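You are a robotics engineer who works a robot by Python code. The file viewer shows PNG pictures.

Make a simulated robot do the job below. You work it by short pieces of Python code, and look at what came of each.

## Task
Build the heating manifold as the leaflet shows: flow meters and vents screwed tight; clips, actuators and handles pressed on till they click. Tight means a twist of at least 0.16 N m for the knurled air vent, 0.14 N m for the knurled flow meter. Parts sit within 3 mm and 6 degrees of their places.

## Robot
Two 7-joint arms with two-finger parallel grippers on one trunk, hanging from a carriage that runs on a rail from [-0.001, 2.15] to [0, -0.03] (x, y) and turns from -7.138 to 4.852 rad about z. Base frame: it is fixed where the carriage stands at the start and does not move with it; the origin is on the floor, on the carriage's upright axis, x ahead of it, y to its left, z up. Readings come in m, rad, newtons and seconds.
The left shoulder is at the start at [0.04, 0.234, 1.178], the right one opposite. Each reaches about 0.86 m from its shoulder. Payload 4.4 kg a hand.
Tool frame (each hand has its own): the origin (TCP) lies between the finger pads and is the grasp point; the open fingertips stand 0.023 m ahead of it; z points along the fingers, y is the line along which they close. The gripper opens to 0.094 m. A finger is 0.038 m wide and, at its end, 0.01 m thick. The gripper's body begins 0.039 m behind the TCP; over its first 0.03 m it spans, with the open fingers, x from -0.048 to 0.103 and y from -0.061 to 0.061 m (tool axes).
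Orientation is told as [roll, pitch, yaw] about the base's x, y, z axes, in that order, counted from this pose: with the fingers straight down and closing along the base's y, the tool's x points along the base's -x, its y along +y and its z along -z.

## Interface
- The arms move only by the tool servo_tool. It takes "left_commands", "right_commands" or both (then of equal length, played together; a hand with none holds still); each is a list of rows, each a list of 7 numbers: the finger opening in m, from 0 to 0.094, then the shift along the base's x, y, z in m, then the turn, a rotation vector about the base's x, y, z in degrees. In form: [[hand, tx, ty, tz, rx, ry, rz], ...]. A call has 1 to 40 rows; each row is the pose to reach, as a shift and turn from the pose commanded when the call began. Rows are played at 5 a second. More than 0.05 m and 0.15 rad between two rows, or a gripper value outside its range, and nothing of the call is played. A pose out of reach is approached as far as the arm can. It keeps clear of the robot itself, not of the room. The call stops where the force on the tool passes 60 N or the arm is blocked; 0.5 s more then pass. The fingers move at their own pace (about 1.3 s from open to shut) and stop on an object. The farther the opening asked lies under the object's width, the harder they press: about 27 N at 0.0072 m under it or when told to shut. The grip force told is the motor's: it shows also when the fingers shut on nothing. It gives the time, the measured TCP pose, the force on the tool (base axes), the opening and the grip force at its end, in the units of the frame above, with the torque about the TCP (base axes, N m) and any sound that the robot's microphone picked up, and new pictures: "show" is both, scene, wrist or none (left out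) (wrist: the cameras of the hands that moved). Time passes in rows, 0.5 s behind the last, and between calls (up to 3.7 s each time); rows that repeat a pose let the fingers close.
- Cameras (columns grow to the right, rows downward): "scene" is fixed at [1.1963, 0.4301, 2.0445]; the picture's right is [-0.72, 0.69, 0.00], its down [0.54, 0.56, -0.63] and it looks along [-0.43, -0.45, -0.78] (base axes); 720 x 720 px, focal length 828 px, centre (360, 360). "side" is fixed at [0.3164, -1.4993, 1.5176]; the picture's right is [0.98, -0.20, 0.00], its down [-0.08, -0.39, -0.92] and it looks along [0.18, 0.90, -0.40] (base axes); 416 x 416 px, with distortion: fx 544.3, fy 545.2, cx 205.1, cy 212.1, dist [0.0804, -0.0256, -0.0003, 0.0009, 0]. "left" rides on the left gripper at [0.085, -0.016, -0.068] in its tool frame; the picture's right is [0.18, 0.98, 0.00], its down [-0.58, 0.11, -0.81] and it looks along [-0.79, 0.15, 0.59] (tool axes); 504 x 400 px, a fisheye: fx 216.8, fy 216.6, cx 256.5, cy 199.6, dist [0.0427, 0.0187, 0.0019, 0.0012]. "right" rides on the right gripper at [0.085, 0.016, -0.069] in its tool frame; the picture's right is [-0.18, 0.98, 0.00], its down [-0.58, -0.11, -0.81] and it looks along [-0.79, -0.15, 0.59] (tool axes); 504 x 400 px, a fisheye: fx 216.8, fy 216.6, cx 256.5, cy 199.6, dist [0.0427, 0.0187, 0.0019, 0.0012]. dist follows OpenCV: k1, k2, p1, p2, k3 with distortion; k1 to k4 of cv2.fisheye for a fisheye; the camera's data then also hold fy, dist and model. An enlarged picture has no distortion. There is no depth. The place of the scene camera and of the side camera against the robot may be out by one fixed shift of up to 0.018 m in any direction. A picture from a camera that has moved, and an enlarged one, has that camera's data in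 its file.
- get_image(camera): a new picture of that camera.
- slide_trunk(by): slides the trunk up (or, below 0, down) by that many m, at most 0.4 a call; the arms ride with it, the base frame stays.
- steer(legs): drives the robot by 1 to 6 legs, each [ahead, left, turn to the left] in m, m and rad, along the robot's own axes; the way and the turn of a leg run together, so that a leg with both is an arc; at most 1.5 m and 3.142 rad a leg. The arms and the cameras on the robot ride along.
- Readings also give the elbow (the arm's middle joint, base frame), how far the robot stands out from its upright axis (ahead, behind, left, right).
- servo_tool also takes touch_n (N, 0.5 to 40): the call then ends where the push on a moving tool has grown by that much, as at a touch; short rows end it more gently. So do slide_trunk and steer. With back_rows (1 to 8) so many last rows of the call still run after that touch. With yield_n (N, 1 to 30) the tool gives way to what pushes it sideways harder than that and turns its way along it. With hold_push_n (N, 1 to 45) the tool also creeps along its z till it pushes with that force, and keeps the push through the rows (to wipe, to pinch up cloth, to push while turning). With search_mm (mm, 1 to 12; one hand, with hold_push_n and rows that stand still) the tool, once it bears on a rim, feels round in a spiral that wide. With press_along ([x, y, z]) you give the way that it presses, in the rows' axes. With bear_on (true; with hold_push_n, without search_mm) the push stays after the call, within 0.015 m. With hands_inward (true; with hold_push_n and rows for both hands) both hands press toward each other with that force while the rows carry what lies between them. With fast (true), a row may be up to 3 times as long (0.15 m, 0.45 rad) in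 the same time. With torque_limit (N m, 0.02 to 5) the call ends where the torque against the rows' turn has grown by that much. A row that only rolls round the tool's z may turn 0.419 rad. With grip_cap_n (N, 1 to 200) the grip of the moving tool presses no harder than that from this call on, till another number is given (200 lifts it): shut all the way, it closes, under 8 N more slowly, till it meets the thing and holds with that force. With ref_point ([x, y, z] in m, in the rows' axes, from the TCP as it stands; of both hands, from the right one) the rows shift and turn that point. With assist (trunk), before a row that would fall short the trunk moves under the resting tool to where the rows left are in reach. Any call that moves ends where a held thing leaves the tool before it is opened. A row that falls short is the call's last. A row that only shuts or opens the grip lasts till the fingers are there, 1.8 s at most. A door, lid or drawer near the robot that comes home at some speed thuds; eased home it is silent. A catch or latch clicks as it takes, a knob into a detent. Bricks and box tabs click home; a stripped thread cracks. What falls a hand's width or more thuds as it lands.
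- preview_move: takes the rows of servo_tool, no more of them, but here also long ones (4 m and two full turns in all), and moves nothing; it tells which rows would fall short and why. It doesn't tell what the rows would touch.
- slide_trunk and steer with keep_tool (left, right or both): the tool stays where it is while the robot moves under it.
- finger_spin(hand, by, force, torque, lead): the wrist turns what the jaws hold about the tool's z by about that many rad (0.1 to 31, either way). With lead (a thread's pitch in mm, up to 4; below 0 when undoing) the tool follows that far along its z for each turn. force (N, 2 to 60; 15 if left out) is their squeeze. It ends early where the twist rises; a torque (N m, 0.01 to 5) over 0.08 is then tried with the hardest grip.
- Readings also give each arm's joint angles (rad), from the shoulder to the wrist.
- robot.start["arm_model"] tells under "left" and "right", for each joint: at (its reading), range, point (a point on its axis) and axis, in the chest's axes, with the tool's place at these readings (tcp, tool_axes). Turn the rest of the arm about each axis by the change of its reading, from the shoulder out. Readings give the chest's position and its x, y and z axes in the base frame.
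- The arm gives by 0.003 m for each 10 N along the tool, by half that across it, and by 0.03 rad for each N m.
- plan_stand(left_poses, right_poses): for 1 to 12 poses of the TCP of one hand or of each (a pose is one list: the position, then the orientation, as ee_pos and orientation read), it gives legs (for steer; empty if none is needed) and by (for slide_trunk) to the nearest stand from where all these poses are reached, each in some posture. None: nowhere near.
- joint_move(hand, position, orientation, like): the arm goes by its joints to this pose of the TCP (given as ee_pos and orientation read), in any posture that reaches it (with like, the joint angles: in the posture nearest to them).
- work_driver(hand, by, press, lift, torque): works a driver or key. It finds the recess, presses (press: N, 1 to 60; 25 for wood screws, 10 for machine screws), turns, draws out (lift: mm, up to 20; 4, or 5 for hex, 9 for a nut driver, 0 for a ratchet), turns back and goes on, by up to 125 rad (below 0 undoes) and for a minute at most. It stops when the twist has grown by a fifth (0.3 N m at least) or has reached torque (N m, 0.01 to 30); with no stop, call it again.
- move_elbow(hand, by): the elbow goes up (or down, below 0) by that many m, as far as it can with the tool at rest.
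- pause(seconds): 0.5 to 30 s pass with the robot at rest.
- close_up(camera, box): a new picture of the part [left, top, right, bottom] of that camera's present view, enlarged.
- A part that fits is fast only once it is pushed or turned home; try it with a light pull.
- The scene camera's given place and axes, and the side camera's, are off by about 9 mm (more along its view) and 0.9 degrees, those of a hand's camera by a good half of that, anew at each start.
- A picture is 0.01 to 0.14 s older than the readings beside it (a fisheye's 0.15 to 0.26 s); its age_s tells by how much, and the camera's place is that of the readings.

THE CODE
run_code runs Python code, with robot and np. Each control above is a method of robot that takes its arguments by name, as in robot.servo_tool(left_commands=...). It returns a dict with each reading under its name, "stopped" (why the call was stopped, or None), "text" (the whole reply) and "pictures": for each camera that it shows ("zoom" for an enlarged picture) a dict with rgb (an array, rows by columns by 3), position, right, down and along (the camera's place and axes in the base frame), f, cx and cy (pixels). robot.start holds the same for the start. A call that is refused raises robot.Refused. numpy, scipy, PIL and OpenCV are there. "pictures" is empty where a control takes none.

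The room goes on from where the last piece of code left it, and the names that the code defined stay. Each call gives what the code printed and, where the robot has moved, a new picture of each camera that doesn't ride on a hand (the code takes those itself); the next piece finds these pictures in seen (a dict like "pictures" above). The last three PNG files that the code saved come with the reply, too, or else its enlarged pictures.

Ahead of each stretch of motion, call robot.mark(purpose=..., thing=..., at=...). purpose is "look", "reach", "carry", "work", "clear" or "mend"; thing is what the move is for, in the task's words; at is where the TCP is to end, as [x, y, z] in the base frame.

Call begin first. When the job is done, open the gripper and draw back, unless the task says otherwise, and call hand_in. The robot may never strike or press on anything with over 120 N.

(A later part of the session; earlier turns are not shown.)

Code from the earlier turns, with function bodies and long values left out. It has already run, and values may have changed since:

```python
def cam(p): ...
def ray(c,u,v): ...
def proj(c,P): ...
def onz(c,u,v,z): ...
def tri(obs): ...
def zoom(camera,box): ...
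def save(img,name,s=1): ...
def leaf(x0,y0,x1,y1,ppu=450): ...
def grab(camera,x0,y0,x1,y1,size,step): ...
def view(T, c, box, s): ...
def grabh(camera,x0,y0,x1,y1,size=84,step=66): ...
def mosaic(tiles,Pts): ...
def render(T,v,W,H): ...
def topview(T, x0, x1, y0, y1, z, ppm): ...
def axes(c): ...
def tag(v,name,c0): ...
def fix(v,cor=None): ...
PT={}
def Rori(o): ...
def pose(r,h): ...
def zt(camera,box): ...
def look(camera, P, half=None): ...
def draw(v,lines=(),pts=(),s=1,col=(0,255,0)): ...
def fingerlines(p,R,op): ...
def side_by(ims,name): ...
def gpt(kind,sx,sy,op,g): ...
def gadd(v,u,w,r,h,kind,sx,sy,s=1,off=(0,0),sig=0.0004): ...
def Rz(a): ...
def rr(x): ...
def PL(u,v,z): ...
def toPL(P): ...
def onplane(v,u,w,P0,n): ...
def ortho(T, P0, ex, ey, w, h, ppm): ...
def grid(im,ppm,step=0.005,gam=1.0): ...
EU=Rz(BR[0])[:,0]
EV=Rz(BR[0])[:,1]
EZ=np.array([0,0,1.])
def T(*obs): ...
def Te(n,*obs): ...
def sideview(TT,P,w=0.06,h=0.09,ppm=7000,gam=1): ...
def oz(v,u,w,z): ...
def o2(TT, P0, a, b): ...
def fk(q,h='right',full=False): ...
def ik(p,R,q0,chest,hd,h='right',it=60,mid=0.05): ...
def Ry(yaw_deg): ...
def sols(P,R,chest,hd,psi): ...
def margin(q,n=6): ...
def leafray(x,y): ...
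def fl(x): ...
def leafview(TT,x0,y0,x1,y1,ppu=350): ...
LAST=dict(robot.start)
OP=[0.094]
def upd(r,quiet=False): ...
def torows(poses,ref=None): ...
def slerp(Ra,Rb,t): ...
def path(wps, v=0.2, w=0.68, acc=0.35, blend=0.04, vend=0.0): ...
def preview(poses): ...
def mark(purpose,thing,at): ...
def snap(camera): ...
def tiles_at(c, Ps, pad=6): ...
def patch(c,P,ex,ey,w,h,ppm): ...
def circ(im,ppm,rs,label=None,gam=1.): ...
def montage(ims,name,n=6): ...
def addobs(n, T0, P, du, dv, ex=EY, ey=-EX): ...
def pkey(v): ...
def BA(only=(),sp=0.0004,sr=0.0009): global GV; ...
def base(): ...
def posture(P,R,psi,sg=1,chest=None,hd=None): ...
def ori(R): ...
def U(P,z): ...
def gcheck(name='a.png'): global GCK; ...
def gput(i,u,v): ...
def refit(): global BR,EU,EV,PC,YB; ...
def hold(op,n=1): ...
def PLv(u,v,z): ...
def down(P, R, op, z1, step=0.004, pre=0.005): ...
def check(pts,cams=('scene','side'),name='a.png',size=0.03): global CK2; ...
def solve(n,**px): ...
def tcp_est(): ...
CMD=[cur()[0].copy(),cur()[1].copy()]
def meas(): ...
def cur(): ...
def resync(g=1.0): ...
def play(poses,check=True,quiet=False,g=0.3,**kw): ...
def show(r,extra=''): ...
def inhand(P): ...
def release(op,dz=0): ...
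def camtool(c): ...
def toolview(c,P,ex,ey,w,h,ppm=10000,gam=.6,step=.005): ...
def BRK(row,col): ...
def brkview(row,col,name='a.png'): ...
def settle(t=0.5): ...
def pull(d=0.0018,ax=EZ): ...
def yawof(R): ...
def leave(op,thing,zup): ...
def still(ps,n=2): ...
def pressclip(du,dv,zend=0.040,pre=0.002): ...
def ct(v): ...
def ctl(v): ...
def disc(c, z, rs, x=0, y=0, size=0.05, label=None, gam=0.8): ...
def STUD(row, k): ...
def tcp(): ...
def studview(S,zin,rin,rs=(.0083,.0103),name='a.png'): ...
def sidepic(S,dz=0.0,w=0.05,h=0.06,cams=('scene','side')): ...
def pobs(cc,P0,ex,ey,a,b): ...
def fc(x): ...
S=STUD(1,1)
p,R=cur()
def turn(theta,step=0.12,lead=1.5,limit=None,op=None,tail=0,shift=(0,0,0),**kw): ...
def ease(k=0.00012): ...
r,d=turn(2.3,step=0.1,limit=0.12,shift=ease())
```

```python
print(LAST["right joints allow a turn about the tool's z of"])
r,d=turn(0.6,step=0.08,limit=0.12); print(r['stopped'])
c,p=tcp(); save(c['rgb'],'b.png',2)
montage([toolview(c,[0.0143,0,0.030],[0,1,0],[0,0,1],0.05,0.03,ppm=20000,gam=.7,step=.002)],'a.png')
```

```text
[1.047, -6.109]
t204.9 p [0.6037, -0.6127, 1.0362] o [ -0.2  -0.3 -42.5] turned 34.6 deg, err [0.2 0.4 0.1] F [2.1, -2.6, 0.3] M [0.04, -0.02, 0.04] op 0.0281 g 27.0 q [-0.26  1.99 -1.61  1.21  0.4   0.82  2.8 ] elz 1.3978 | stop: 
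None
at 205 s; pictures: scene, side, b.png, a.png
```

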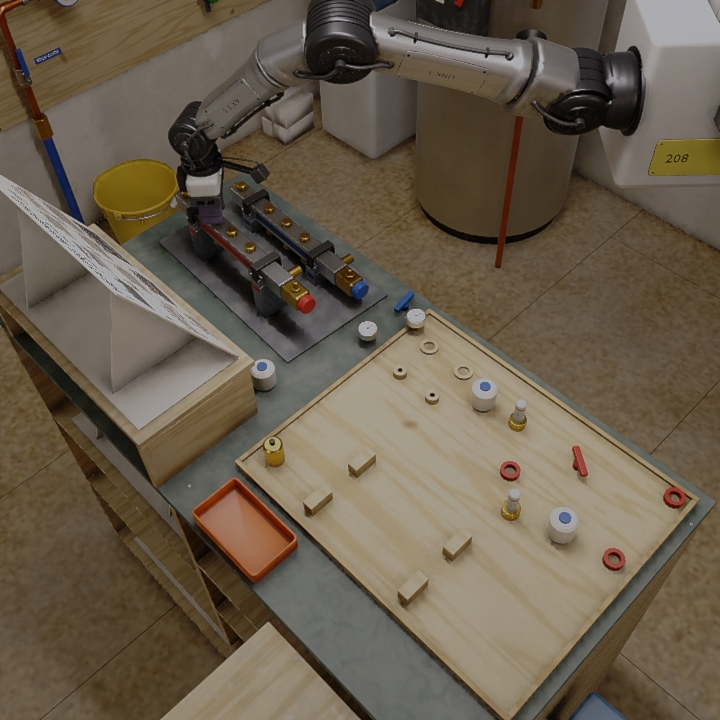

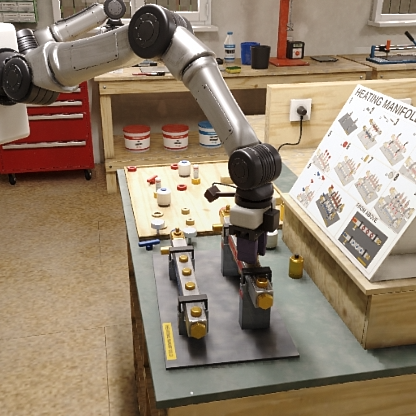

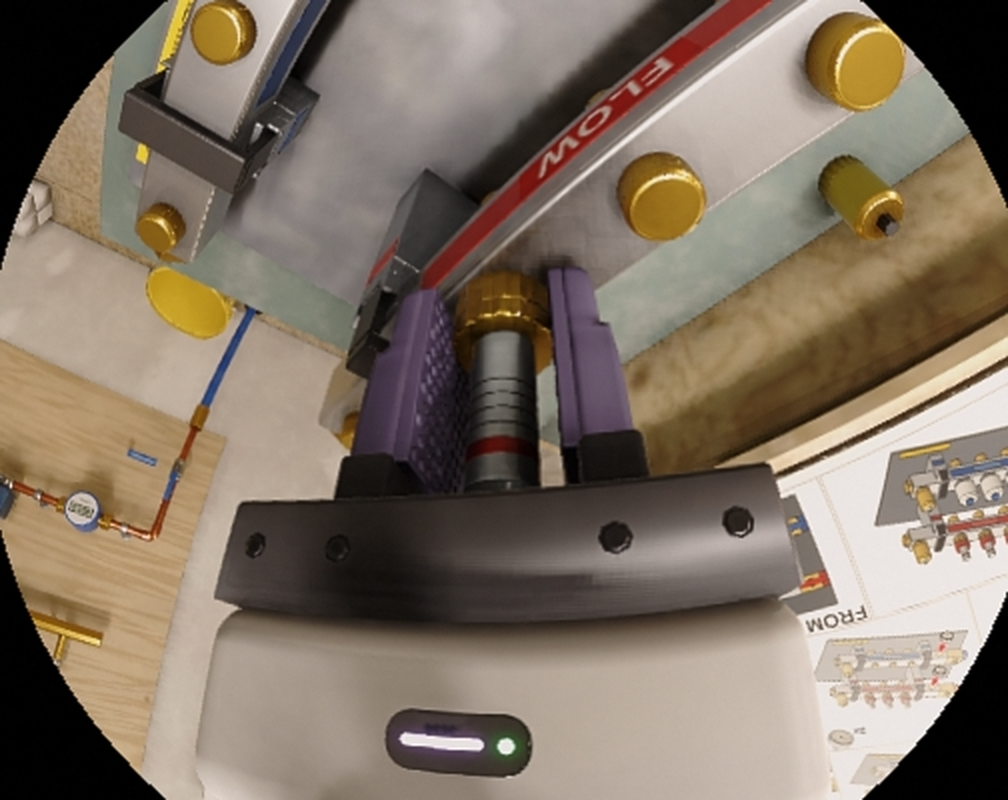

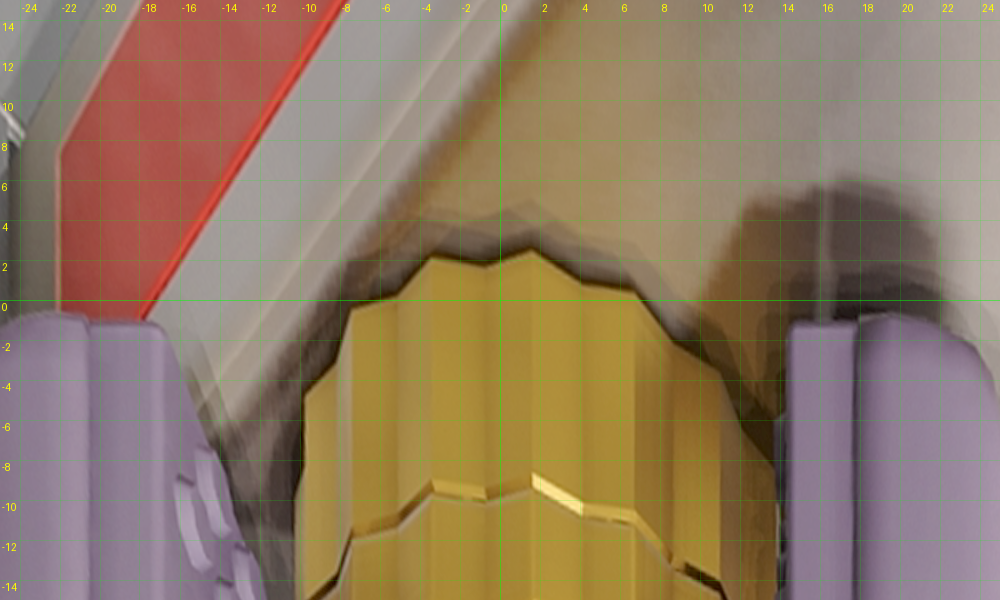

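```python
def rollback(theta,op,dz=0.0):
    p,R=cur(); n=int(np.ceil(theta/0.36)); ts=np.r_[0.35/n,(np.arange(1,n)+0.25)/n,1] if n>2 else np.arange(1,n+1)/n
    ts=np.linspace(0,1,n+2)[1:]; ts=ts-0.25*np.sin(2*np.pi*ts)/(2*np.pi)*0.6
    rows=[[op,0,0,0,0,0,0]]+[[op,0,0,float(dz*t),0,0,float(np.degrees(theta*t))] for t in ts]
    r=robot.servo_tool(right_commands=rows); upd(r,True); OP[0]=op
    assert not r['stopped'],r['stopped']
    CMD[0]=p+EZ*dz; CMD[1]=Rz(theta)@R; show(r,'err %s'%np.round((meas()[0]-CMD[0])*1000,1)); return r
r=rollback(6.0,0.038,0.0007)
p,R=cur(); r=play([(p,R,0.015)]*2,g=0,check=False)
r,d=turn(2.0,step=0.08,limit=0.12,shift=ease()); print(r['stopped'])
```

```text
t209.6 p [0.6034, -0.6131, 1.0371] o [  0.2  -0.1 -58.3] err [-0.1  0.   0.3] F [-0.5, -1.1, 0.1] M [-0.01, 0.01, 0.01] op 0.0378 g 0.0 q [ 1.07  2.1  -1.84  1.21 -1.02  1.03 -2.41] elz 1.3529 | stop: 
t210.5 p [0.6035, -0.6131, 1.0371] o [  0.2  -0.1 -58.9] err [-0.   0.   0.3] [ 0.  -0.2 -0.1] F [0.6, 0.5, 0.1] M [0.02, 0.0, -0.02] op 0.0278 g 27.0 q [ 1.07  2.1  -1.84  1.21 -1.02  1.03 -2.4 ] elz 1.349 | stop: 
    >> {'left_mean force': [-0.37, 0.09, -0.12], 'right_mean force': [-0.12, -0.08, 0.29]}
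t215.9 p [0.6039, -0.6129, 1.0367] o [   0.2    0.  -173.2] turned 114.3 deg, err [0.3 0.2 0.4] F [-0.4, 0.3, -0.6] M [0.0, 0.0, 0.0] op 0.0278 g 27.2 q [ 0.71  2.05 -1.82  1.21 -0.65  0.88 -0.57] elz 1.3847 | stop: 
None
at 216 s; pictures: scene, side
```

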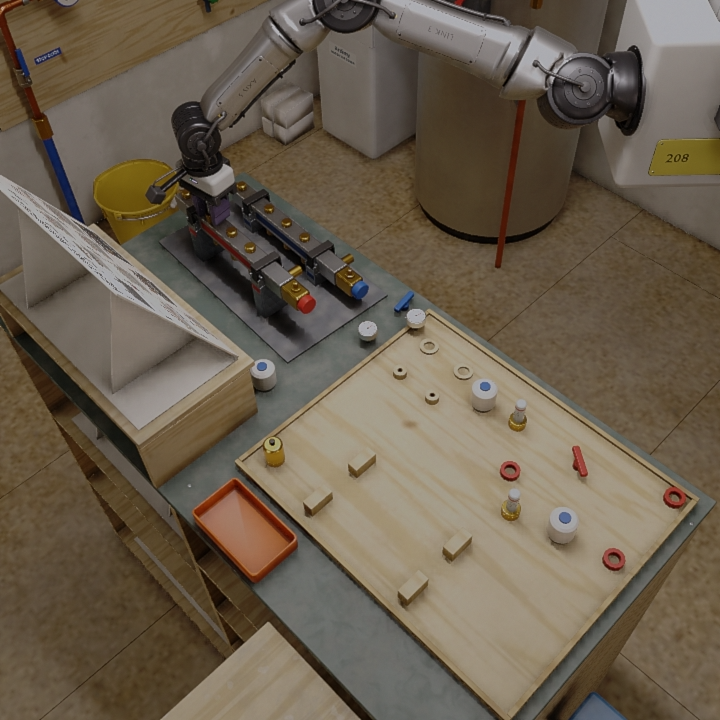

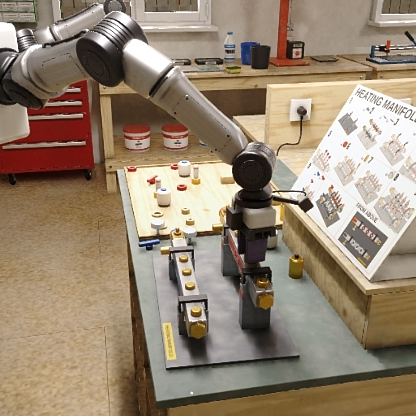

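```python
c,p=tcp(); print(p)
a=toolview(c,[0.0143,0,0.030],[0,1,0],[0,0,1],0.05,0.04,ppm=20000,gam=.7,step=.002)
montage([a]+sidepic(S,0.005,0.04,0.07),'a.png')
```

```text
[ 0.60366723 -0.61316367  1.03615066]
at 216 s; pictures: none, as the robot has not moved
```

```python
ims=[a]+sidepic(S,0.005,0.04,0.07); print([i.shape for i in ims])
side_by(ims,'n1.png'); import os; print(os.listdir('.')[:5],os.path.getsize('n1.png'),os.path.getmtime('a.png'))
```

```text
[(800, 1000, 3), (700, 400, 3), (700, 400, 3)]
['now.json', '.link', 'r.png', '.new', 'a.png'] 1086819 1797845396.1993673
at 216 s; pictures: n1.png
```

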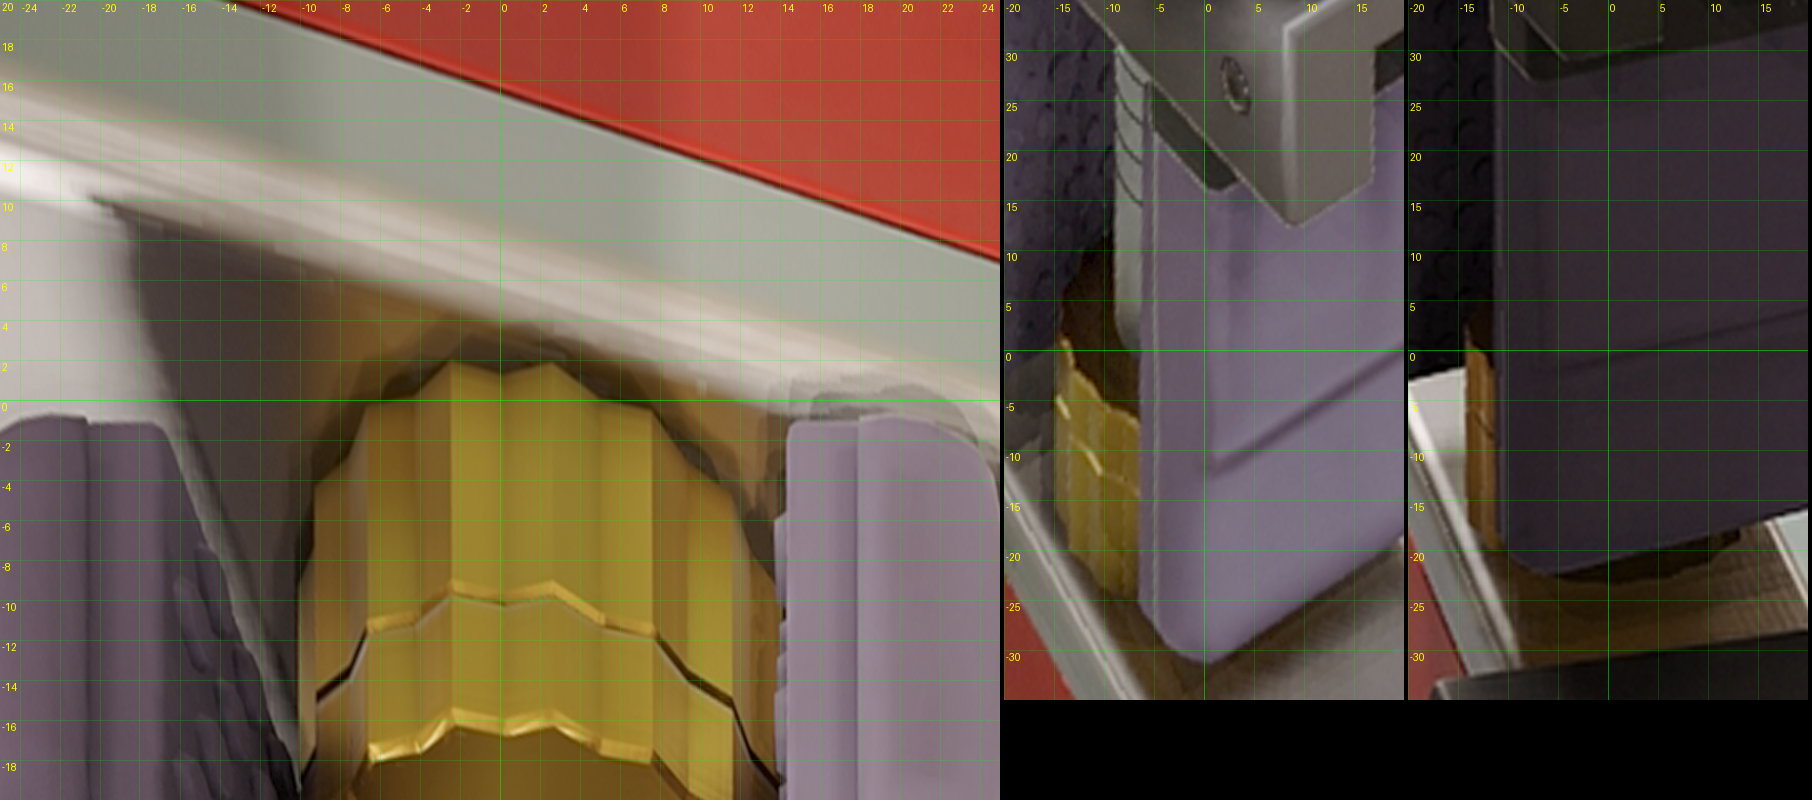

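```python
r,d=turn(3.6,step=0.1,limit=0.12,shift=ease()); print(r['stopped'])
```

```text
t217.7 p [0.6037, -0.6127, 1.0355] o [  0.2   0.1 153.7] turned 33.1 deg, err [ 0.2  0.3 -0.6] F [-0.4, 0.2, 0.9] M [0.01, 0.0, -0.2] op 0.0278 g 26.6 q [ 0.57  2.04 -1.79  1.21 -0.5   0.84 -0.07] elz 1.3941 | stop: stopped in row 7 (right hand): the torque grew by the amount asked; the commanded pose is now the measured one
stopped in row 7 (right hand): the torque grew by the amount asked; the commanded pose is now the measured one
at 218 s; pictures: scene, side
```

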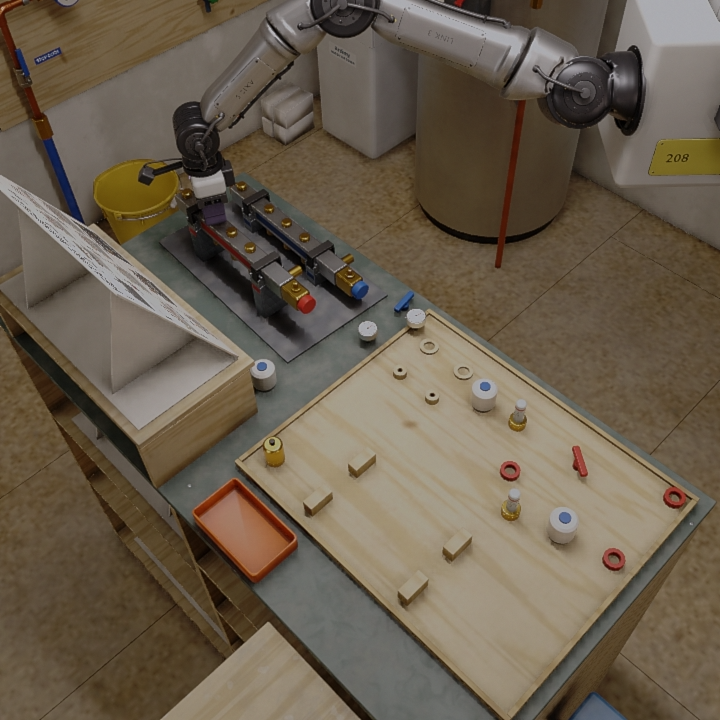

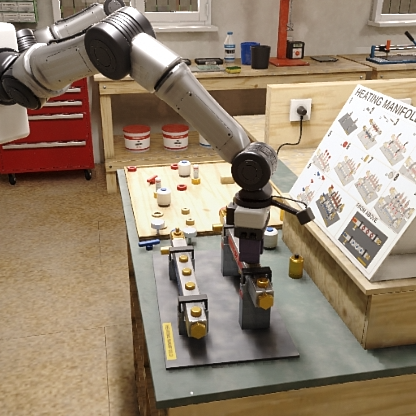

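```python
def creep(a):
    p,R=cur(); rows=[[OP[0],0,0,0,0,0,-float(np.degrees(a))*k] for k in(0.5,1)]
    r=robot.servo_tool(right_commands=rows); upd(r,True); CMD[1]=Rz(-a)@R
    print('creep',a,'yaw %.2f'%yawof(meas()[1]),'M',r['right_wrist_torque'],'F',r['right_force'],r.get('heard'),r['stopped']); return r['right_wrist_torque'][2]
CMD[1]=Rz(np.radians(yawof(meas()[1])-yawof(CMD[1])))@CMD[1]
for k in range(6):
    m=creep(0.012)
    if m>0.2: break
```

```text
creep 0.012 yaw 153.38 M [-0.02, 0.01, 0.17] F [0.1, 0.8, -0.1] None None
creep 0.012 yaw 153.32 M [0.0, 0.0, 0.13] F [-0.6, 0.3, 0.2] None None
creep 0.012 yaw 152.23 M [-0.01, -0.02, 0.18] F [0.5, -0.5, 0.0] None None
creep 0.012 yaw 151.83 M [0.0, 0.01, 0.13] F [0.0, -0.6, 1.0] None None
creep 0.012 yaw 150.69 M [0.01, 0.01, 0.17] F [-0.1, 0.5, -0.3] None None
creep 0.012 yaw 150.23 M [-0.01, -0.02, 0.16] F [0.3, -0.6, -0.3] None None
at 222 s; pictures: scene, side
```

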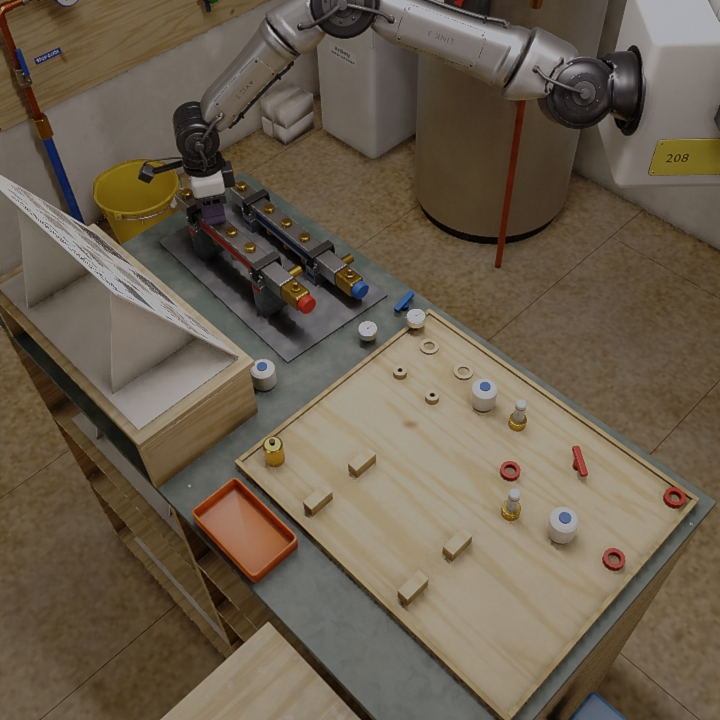

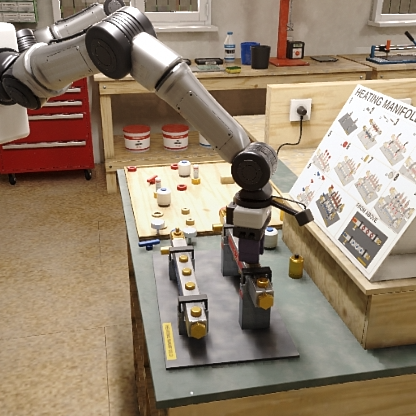

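```python
c,p=tcp()
a2=toolview(c,[0.0143,0,0.030],[0,1,0],[0,0,1],0.04,0.04,ppm=20000,gam=.7,step=.002)
side_by([a[:,100:900],a2],'a.png')
```

```text
at 222 s; pictures: a.png
```

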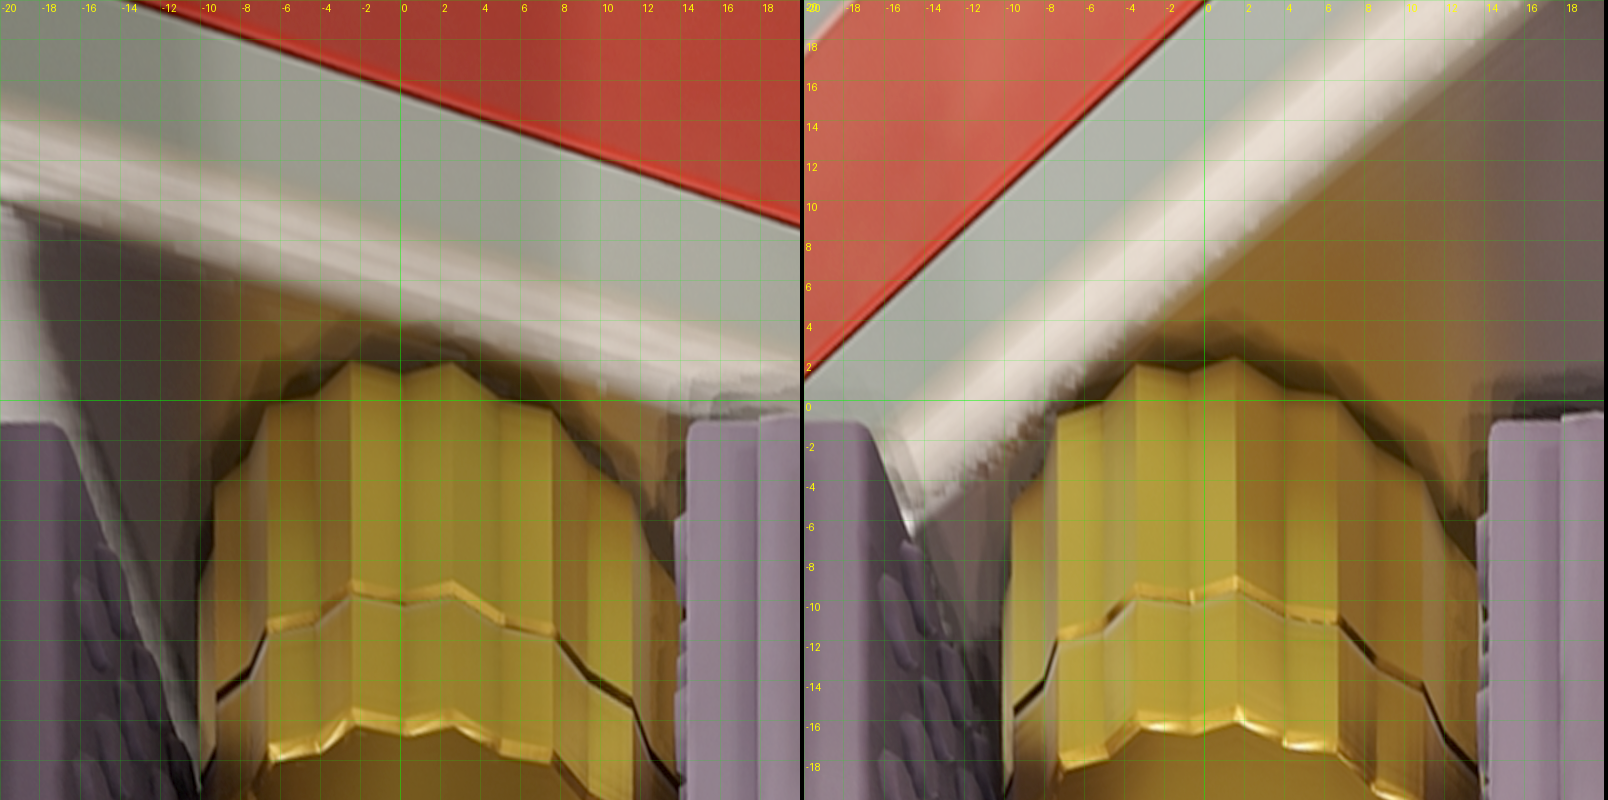

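```python
for k in range(2):
    r=settle(); print(r['right_wrist_torque'],r['right_grip_force'],r['right_opening'],yawof(meas()[1]))
r,d=turn(0.15,step=0.025,lead=0,limit=None); 
```

```text
[0.0, 0.02, 0.14] 27.1 0.0276 150.17177973541362
[-0.05, 0.0, 0.14] 27.1 0.0276 150.05718817638746
t224.1 p [0.6035, -0.6125, 1.0355] o [  0.2   0.  141.9] turned 8.1 deg, err [-0.   0.5 -0.6] F [0.1, 0.4, 0.4] M [0.02, -0.01, 0.24] op 0.0276 g 27.0 q [ 0.52  2.03 -1.79  1.21 -0.45  0.83  0.1 ] elz 1.3918 | stop:
at 224 s; pictures: scene, side
```

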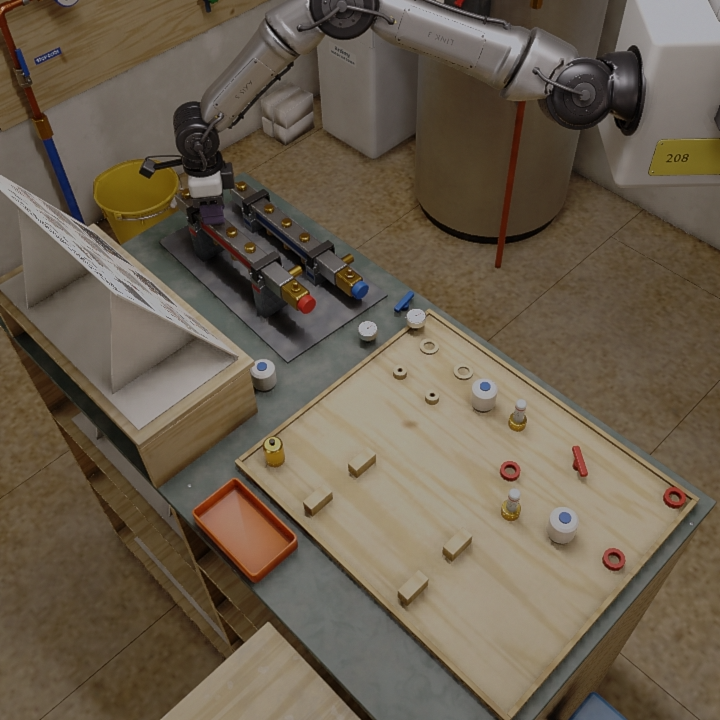

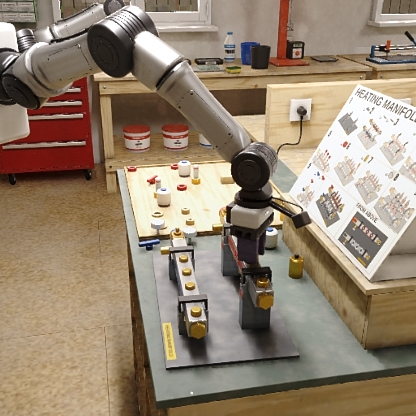

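```python
c,p=tcp()
a3=toolview(c,[0.0143,0,0.030],[0,1,0],[0,0,1],0.04,0.04,ppm=20000,gam=.7,step=.002)
side_by([a2,a3],'a.png')
```

```text
at 224 s; pictures: a.png
```

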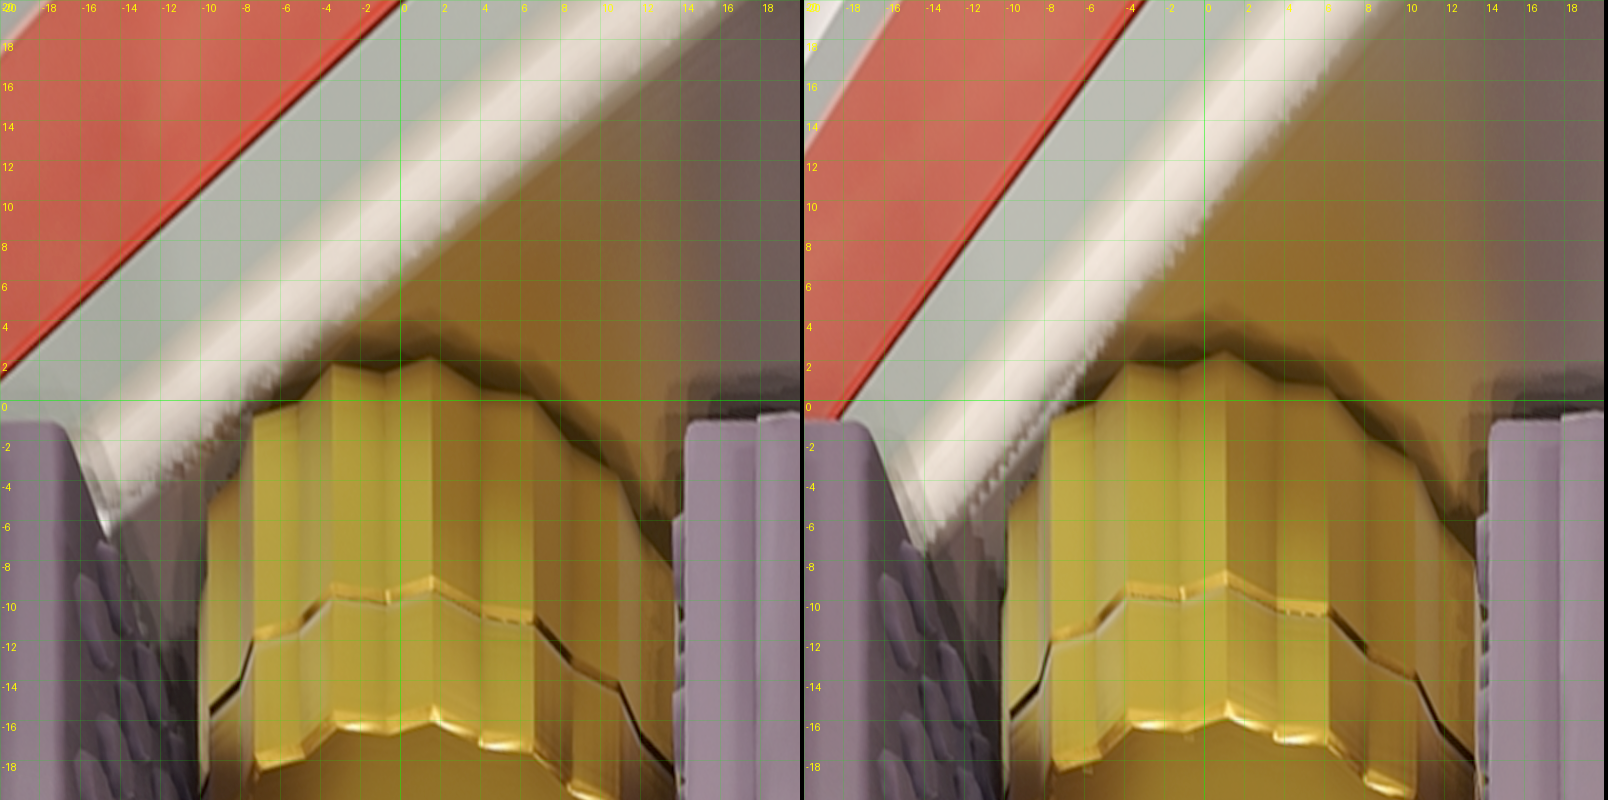

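```python
resync(0.5)
p,R=leave(0.042,'flow meter',1.10)
M2=U(PT['m2'],0.9205); RC=Ry(-90)
ps=path([(U(p,1.11),R,.046,.012),(U(PL(0.03,0.12,0),1.10),Ry(-150),.046,.06),([0.60,-0.15,1.06],Ry(-100),.046,.1),(U(M2,1.01),RC,.046,.025),(M2,RC,.046)])
print(len(ps),preview(ps))
```

```text
30 every row is in reach
at 225 s; pictures: scene, side
```

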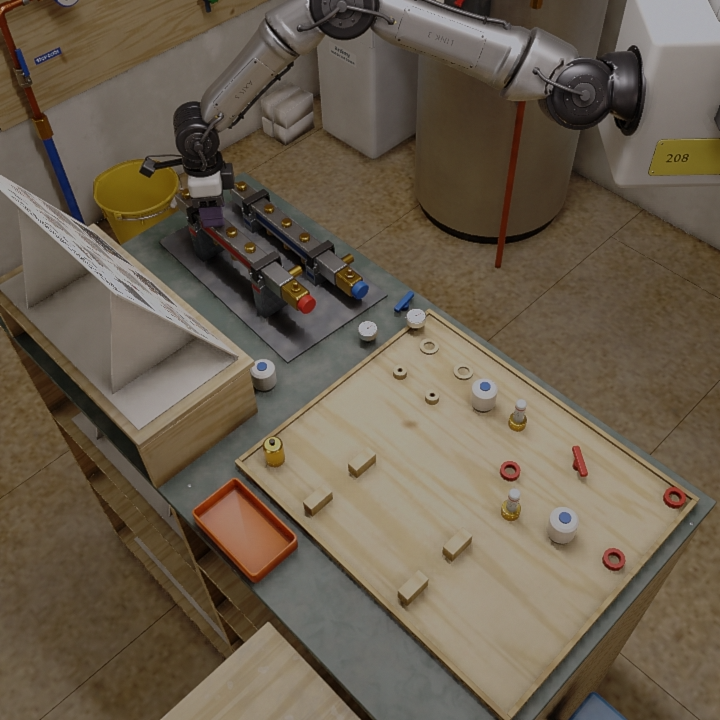

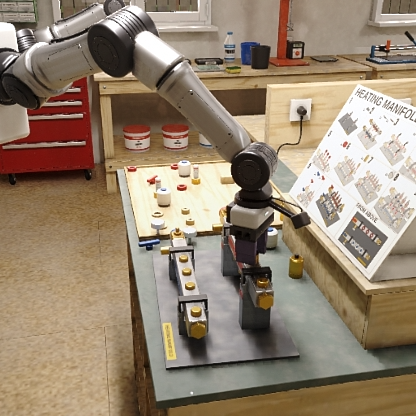

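```python
def pickround(thing,G,RC,wps,op,opc,zbase,rs):
    mark('reach',thing,G)
    ps=path(wps+[(G,RC,op)]); r=play(ps+[(G,RC,opc)]*2)
    c,p=tcp(); zin=p[2]-zbase; save(disc(c,zin,rs),'b.png'); print('zin',round(zin*1000,1),'elbow',r['right_elbow']); return zin
ZIN=pickround('flow meter',M2,RC,[(U(p,1.11),R,.046,.012),(U(PL(0.03,0.12,0),1.10),Ry(-150),.046,.06),([0.60,-0.15,1.06],Ry(-100),.046,.1),(U(M2,1.01),RC,.046,.025)],.046,.015,0.8872,[.0143])
assert 0.026<LAST['right_opening']<0.030
S=STUD(1,2); p,R=cur(); RS=Ry(-38)
mark('carry','flow meter',S+EZ*(ZIN-0.007))
ps=path([(U(p,1.03),R,.015,.04),([0.57,-0.28,1.095],Ry(-60),.015,.1),(U(S,1.095),RS,.015,.02),(S+EZ*(ZIN+0.018)+EV*0.0006+EU*0.0007,RS,.015)])
r=play(still(ps)); studview(S,ZIN,[.0143])
```

```text
t233.0 p [0.6339, 0.1232, 0.9205] o [ -0.1   0.1 -90.5] err [-0.1 -1.1  0. ] [ 0.1  0.1 -0.5] F [-0.4, -0.1, 0.3] M [-0.01, 0.01, 0.0] op 0.0278 g 27.2 q [ 0.84  0.81 -0.98  1.48 -2.05  1.54 -0.24] elz 1.1057 | stop: 
    >> {'left_mean force': [-0.4, -0.04, 0.2], 'right_mean force': [-0.19, -0.17, 0.22]}
zin 33.4 elbow [0.526, -0.1875, 1.1057]
t238.7 p [0.608, -0.5575, 1.0656] o [  0.2   0.3 -38.2] err [1.1 1.  0.1] [ 0.4  0.1 -0.2] F [-0.2, -0.4, -0.9] M [-0.02, 0.02, 0.01] op 0.0278 g 26.8 q [ 1.04  2.17 -1.69  1.41 -1.14  1.09 -2.56] elz 1.3713 | stop: 
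    >> {'left_mean force': [0.26, 0.16, -0.21], 'right_mean force': [-0.12, 0.35, -0.37]}
tcp [  60.7   -9.7 1066. ] target [  60.   -10.4 1014.1] dz 51.9
scene right is (u,v) -0.88 0.47
side right is (u,v) 0.97 -0.23
at 239 s; pictures: scene, side, b.png, a.png
```

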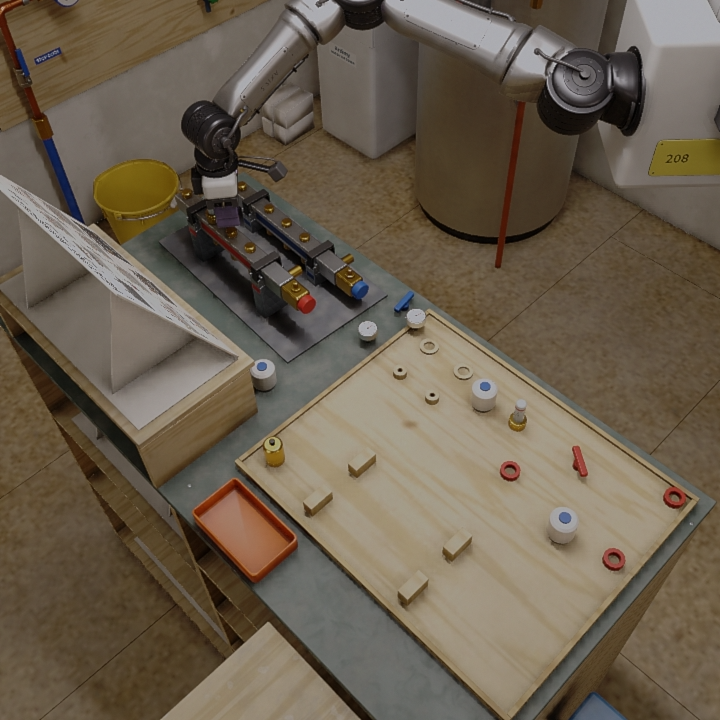

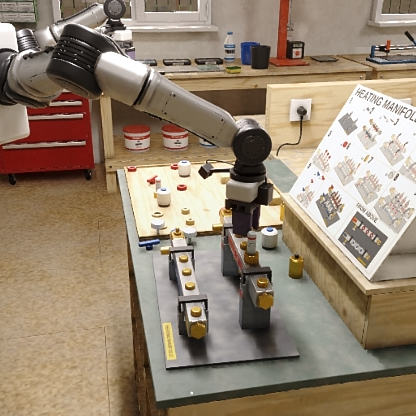

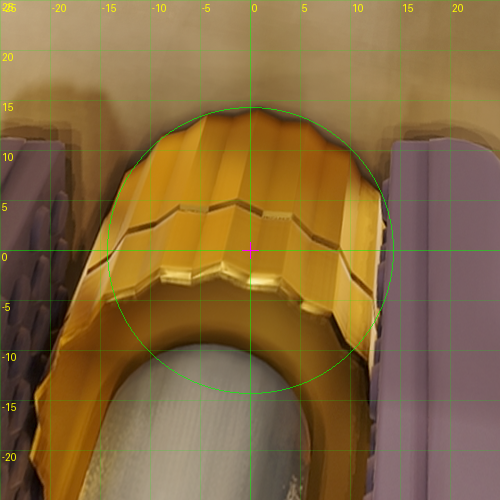

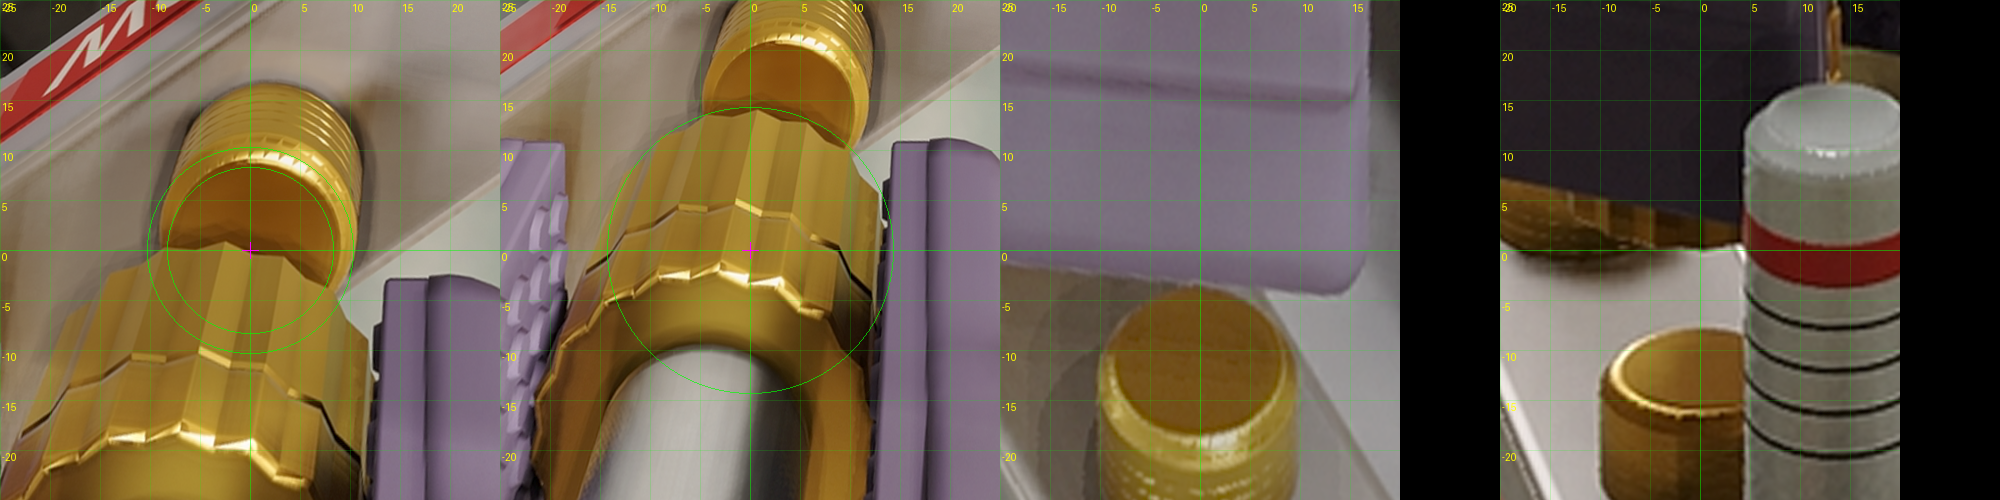

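```python
def seton(S,zin,dx,dy,opc,depth=0.012,n=4):
    p,R=cur(); P1=p+R[:,0]*dx/1000+R[:,1]*dy/1000
    r=play(down(P1,R,opc,S[2]+zin-depth,pre=0.002),touch_n=n)
    d=(S[2]+zin-meas()[0][2])*1000; print('bottom below stud top',round(d,1),LAST["right joints allow a turn about the tool's z of"]); return d
d=seton(S,ZIN,0.4,1.2,0.015)
assert 5<d<9.5
mark('work','flow meter',cur()[0]-EZ*0.0045)
before=sidepic(S,0.005,0.04,0.06)
r,d=turn(3.2,step=0.2,shift=(0,0,-0.0008),limit=0.15)
```

```text
t240.9 p [0.6073, -0.5577, 1.0401] o [  0.1   0.3 -38.2] err [-0.4 -0.7  0. ] [ 0.2  0.1 -0.1] F [-1.3, 0.0, 0.4] M [-0.03, 0.0, 0.01] op 0.0278 g 26.7 q [ 1.05  2.13 -1.75  1.4  -1.14  1.03 -2.56] elz 1.3564 | stop: stopped in row 9 (right hand): the force on the tool changed by as much as was asked; the commanded pose now l
bottom below stud top 7.4 [6.283, -0.524]
t244.5 p [0.606, -0.5566, 1.0402] o [ -0.2  -0.3 138.4] turned 183.4 deg, err [-1.7  0.4  1.7] F [-5.1, 5.0, 4.9] M [0.06, 0.1, 0.03] op 0.0278 g 27.4 q [ 0.4   2.09 -1.64  1.4  -0.51  0.74  0.31] elz 1.4244 | stop:
at 244 s; pictures: scene, side, 811_zoom.png, 813_zoom.png
```

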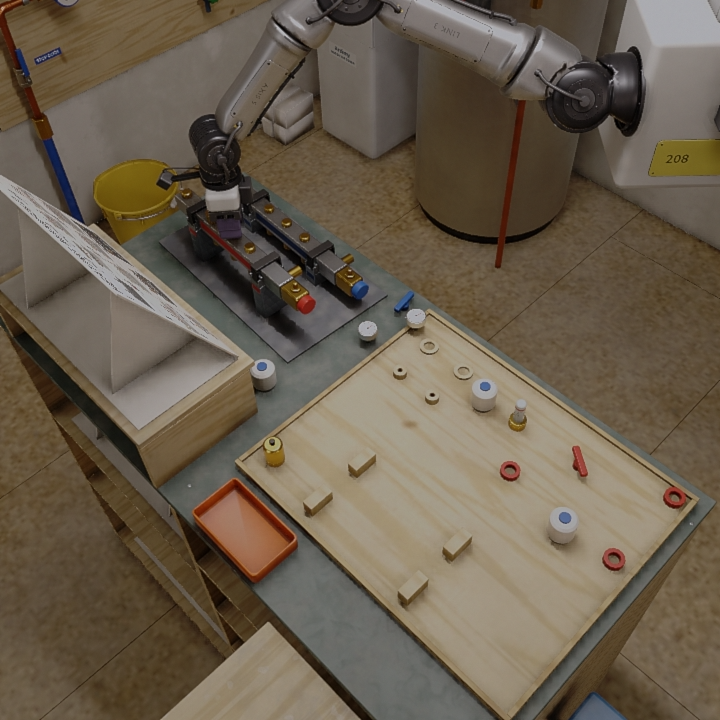

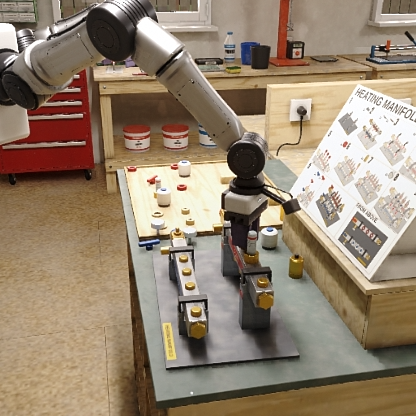

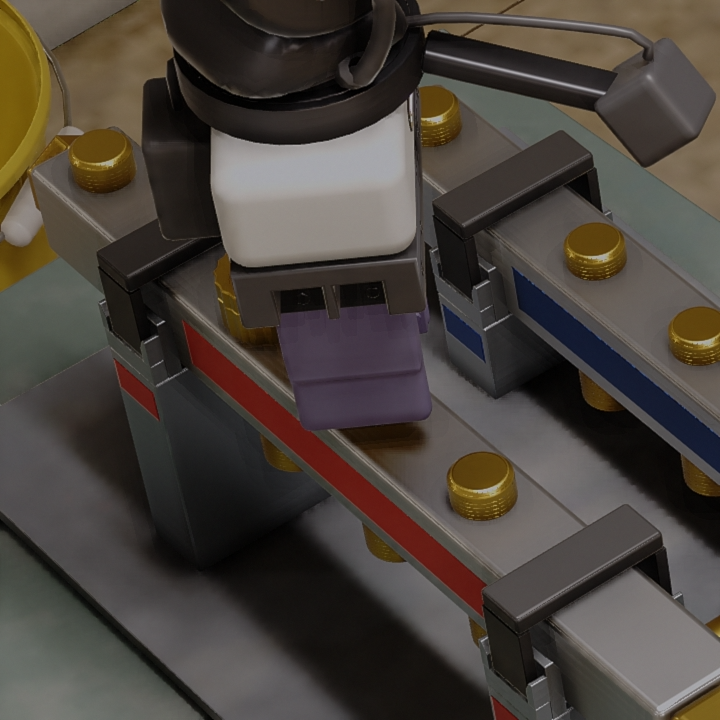

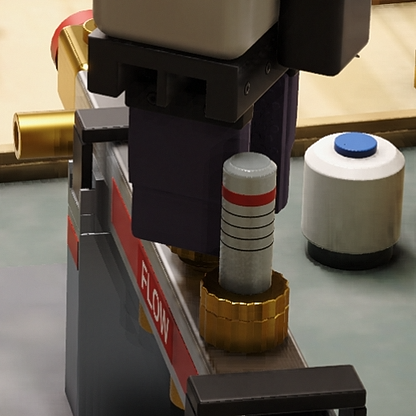

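```python
r,d=turn(3.0,step=0.25,shift=ease(0.00007),limit=0.15)
```

```text
t247.7 p [0.6059, -0.5575, 1.0386] o [  0.3   0.2 -33.6] turned 172.0 deg, err [-1.4 -0.8  0.8] F [0.7, 1.9, 0.2] M [-0.03, 0.05, 0.04] op 0.0278 g 26.6 q [-0.35  2.09 -1.48  1.4   0.42  0.72  2.68] elz 1.43 | stop:
at 248 s; pictures: scene, side
```

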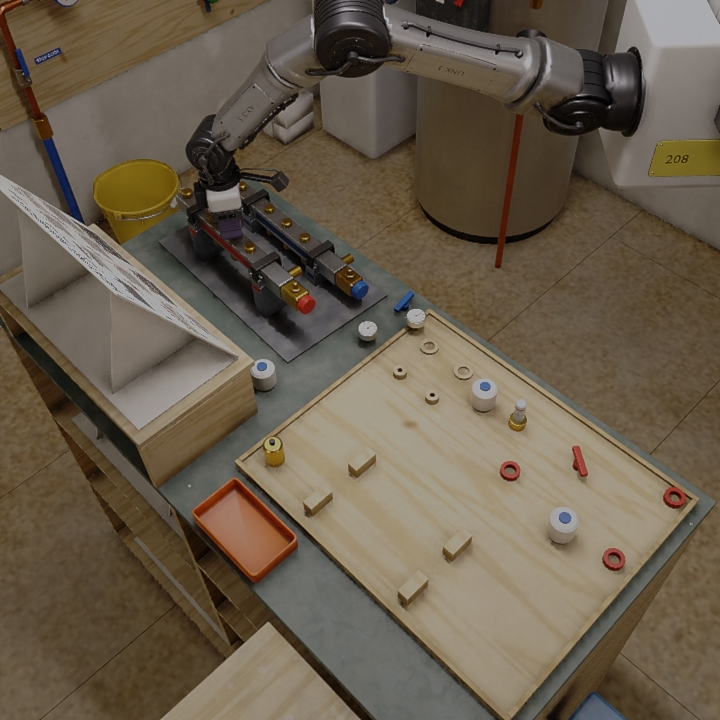

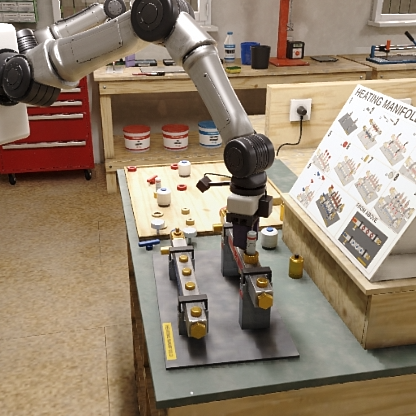

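```python
def regrip(opc):
    p,R=cur(); r=play([(p,R,opc)],g=0,check=False,quiet=True); print('regrip op',r['right_opening'],'g',r['right_grip_force'],'F',r['right_force'])
def turnrows(steps,lead=1.5,limit=None,shift=(0,0,0)):
    # steps: list of angle steps, clockwise from above
    p,R=cur(); op=OP[0]; th=np.cumsum(steps); y0=yawof(meas()[1]); sh=np.array(shift,float)
    rows=[[op]+[float(x) for x in sh*min(1,(k+1)/3)-EZ*lead/1000*t/(2*np.pi)]+[0,0,-float(np.degrees(t))] for k,t in enumerate(th)]
    kw=dict(torque_limit=limit) if limit else {}
    r=robot.servo_tool(right_commands=rows,**kw); upd(r,True); a=th[-1]
    if r['stopped']:
        import re; i=int(re.search(r'row (\d+)',r['stopped']).group(1))-1
        a=np.radians((y0-yawof(meas()[1]))%360); a+=2*np.pi*np.round((th[min(i,len(th)-1)]-a)/(2*np.pi))
    CMD[0]=p+sh-EZ*lead/1000*a/(2*np.pi); CMD[1]=Rz(-a)@R
    if r['stopped']: resync(0.5)
    show(r,'turned %.2f rad, err %s'%(a,np.round((meas()[0]-CMD[0])*1000,1))); return r,a
def fast(theta,mx=0.3):
    n=int(np.ceil(theta/mx))+1; s=np.ones(n); s[0]=s[-1]=0.5; return list(s*theta/s.sum())
rollback(6.2,0.036,0.0005); regrip(0.015)
r,a=turnrows(fast(6.2),limit=0.15)
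if not r['stopped'] and not r.get('heard'):
    rollback(6.2,0.036,0.0005); regrip(0.015)
    r,a=turnrows([0.15]+[0.3]*12+[0.2,0.15]+[0.1]*21,limit=0.15)
```

```text
t252.6 p [0.6054, -0.5575, 1.0386] o [  0.2   0.1 -37.9] err [-1.9 -0.8  0.3] F [0.1, 0.1, 0.4] M [0.0, 0.05, -0.03] op 0.0359 g 0.1 q [ 1.04  2.13 -1.76  1.4  -1.13  1.02 -2.57] elz 1.359 | stop: 
regrip op 0.0278 g 26.5 F [-0.4, -0.1, 0.8]
t258.1 p [0.6064, -0.5575, 1.0373] o [  0.2   0.1 -33.4] turned 6.20 rad, err [-0.9 -0.8  0.5] F [-0.1, -0.5, -0.6] M [-0.01, 0.01, 0.05] op 0.0278 g 27.5 q [-0.35  2.09 -1.48  1.4   0.42  0.72  2.68] elz 1.4264 | stop: 
t263.0 p [0.6059, -0.5585, 1.0373] o [  0.    0.3 -37.9] err [-1.4 -1.8 -0. ] F [-0.3, 1.2, -0.4] M [-0.02, -0.01, -0.01] op 0.0361 g 0.0 q [ 1.04  2.13 -1.75  1.4  -1.13  1.02 -2.57] elz 1.3592 | stop: 
regrip op 0.0281 g 27.1 F [-0.6, 0.0, -0.2]
t271.3 p [0.6057, -0.5581, 1.0358] o [  0.1   0.5 -33.2] turned 6.20 rad, err [-1.6 -1.4 -0.1] F [-3.6, 2.7, 1.5] M [0.02, 0.0, 0.17] op 0.0281 g 27.0 q [-0.32  2.08 -1.48  1.4   0.37  0.71  2.71] elz 1.4283 | stop:
at 271 s; pictures: scene, side
```

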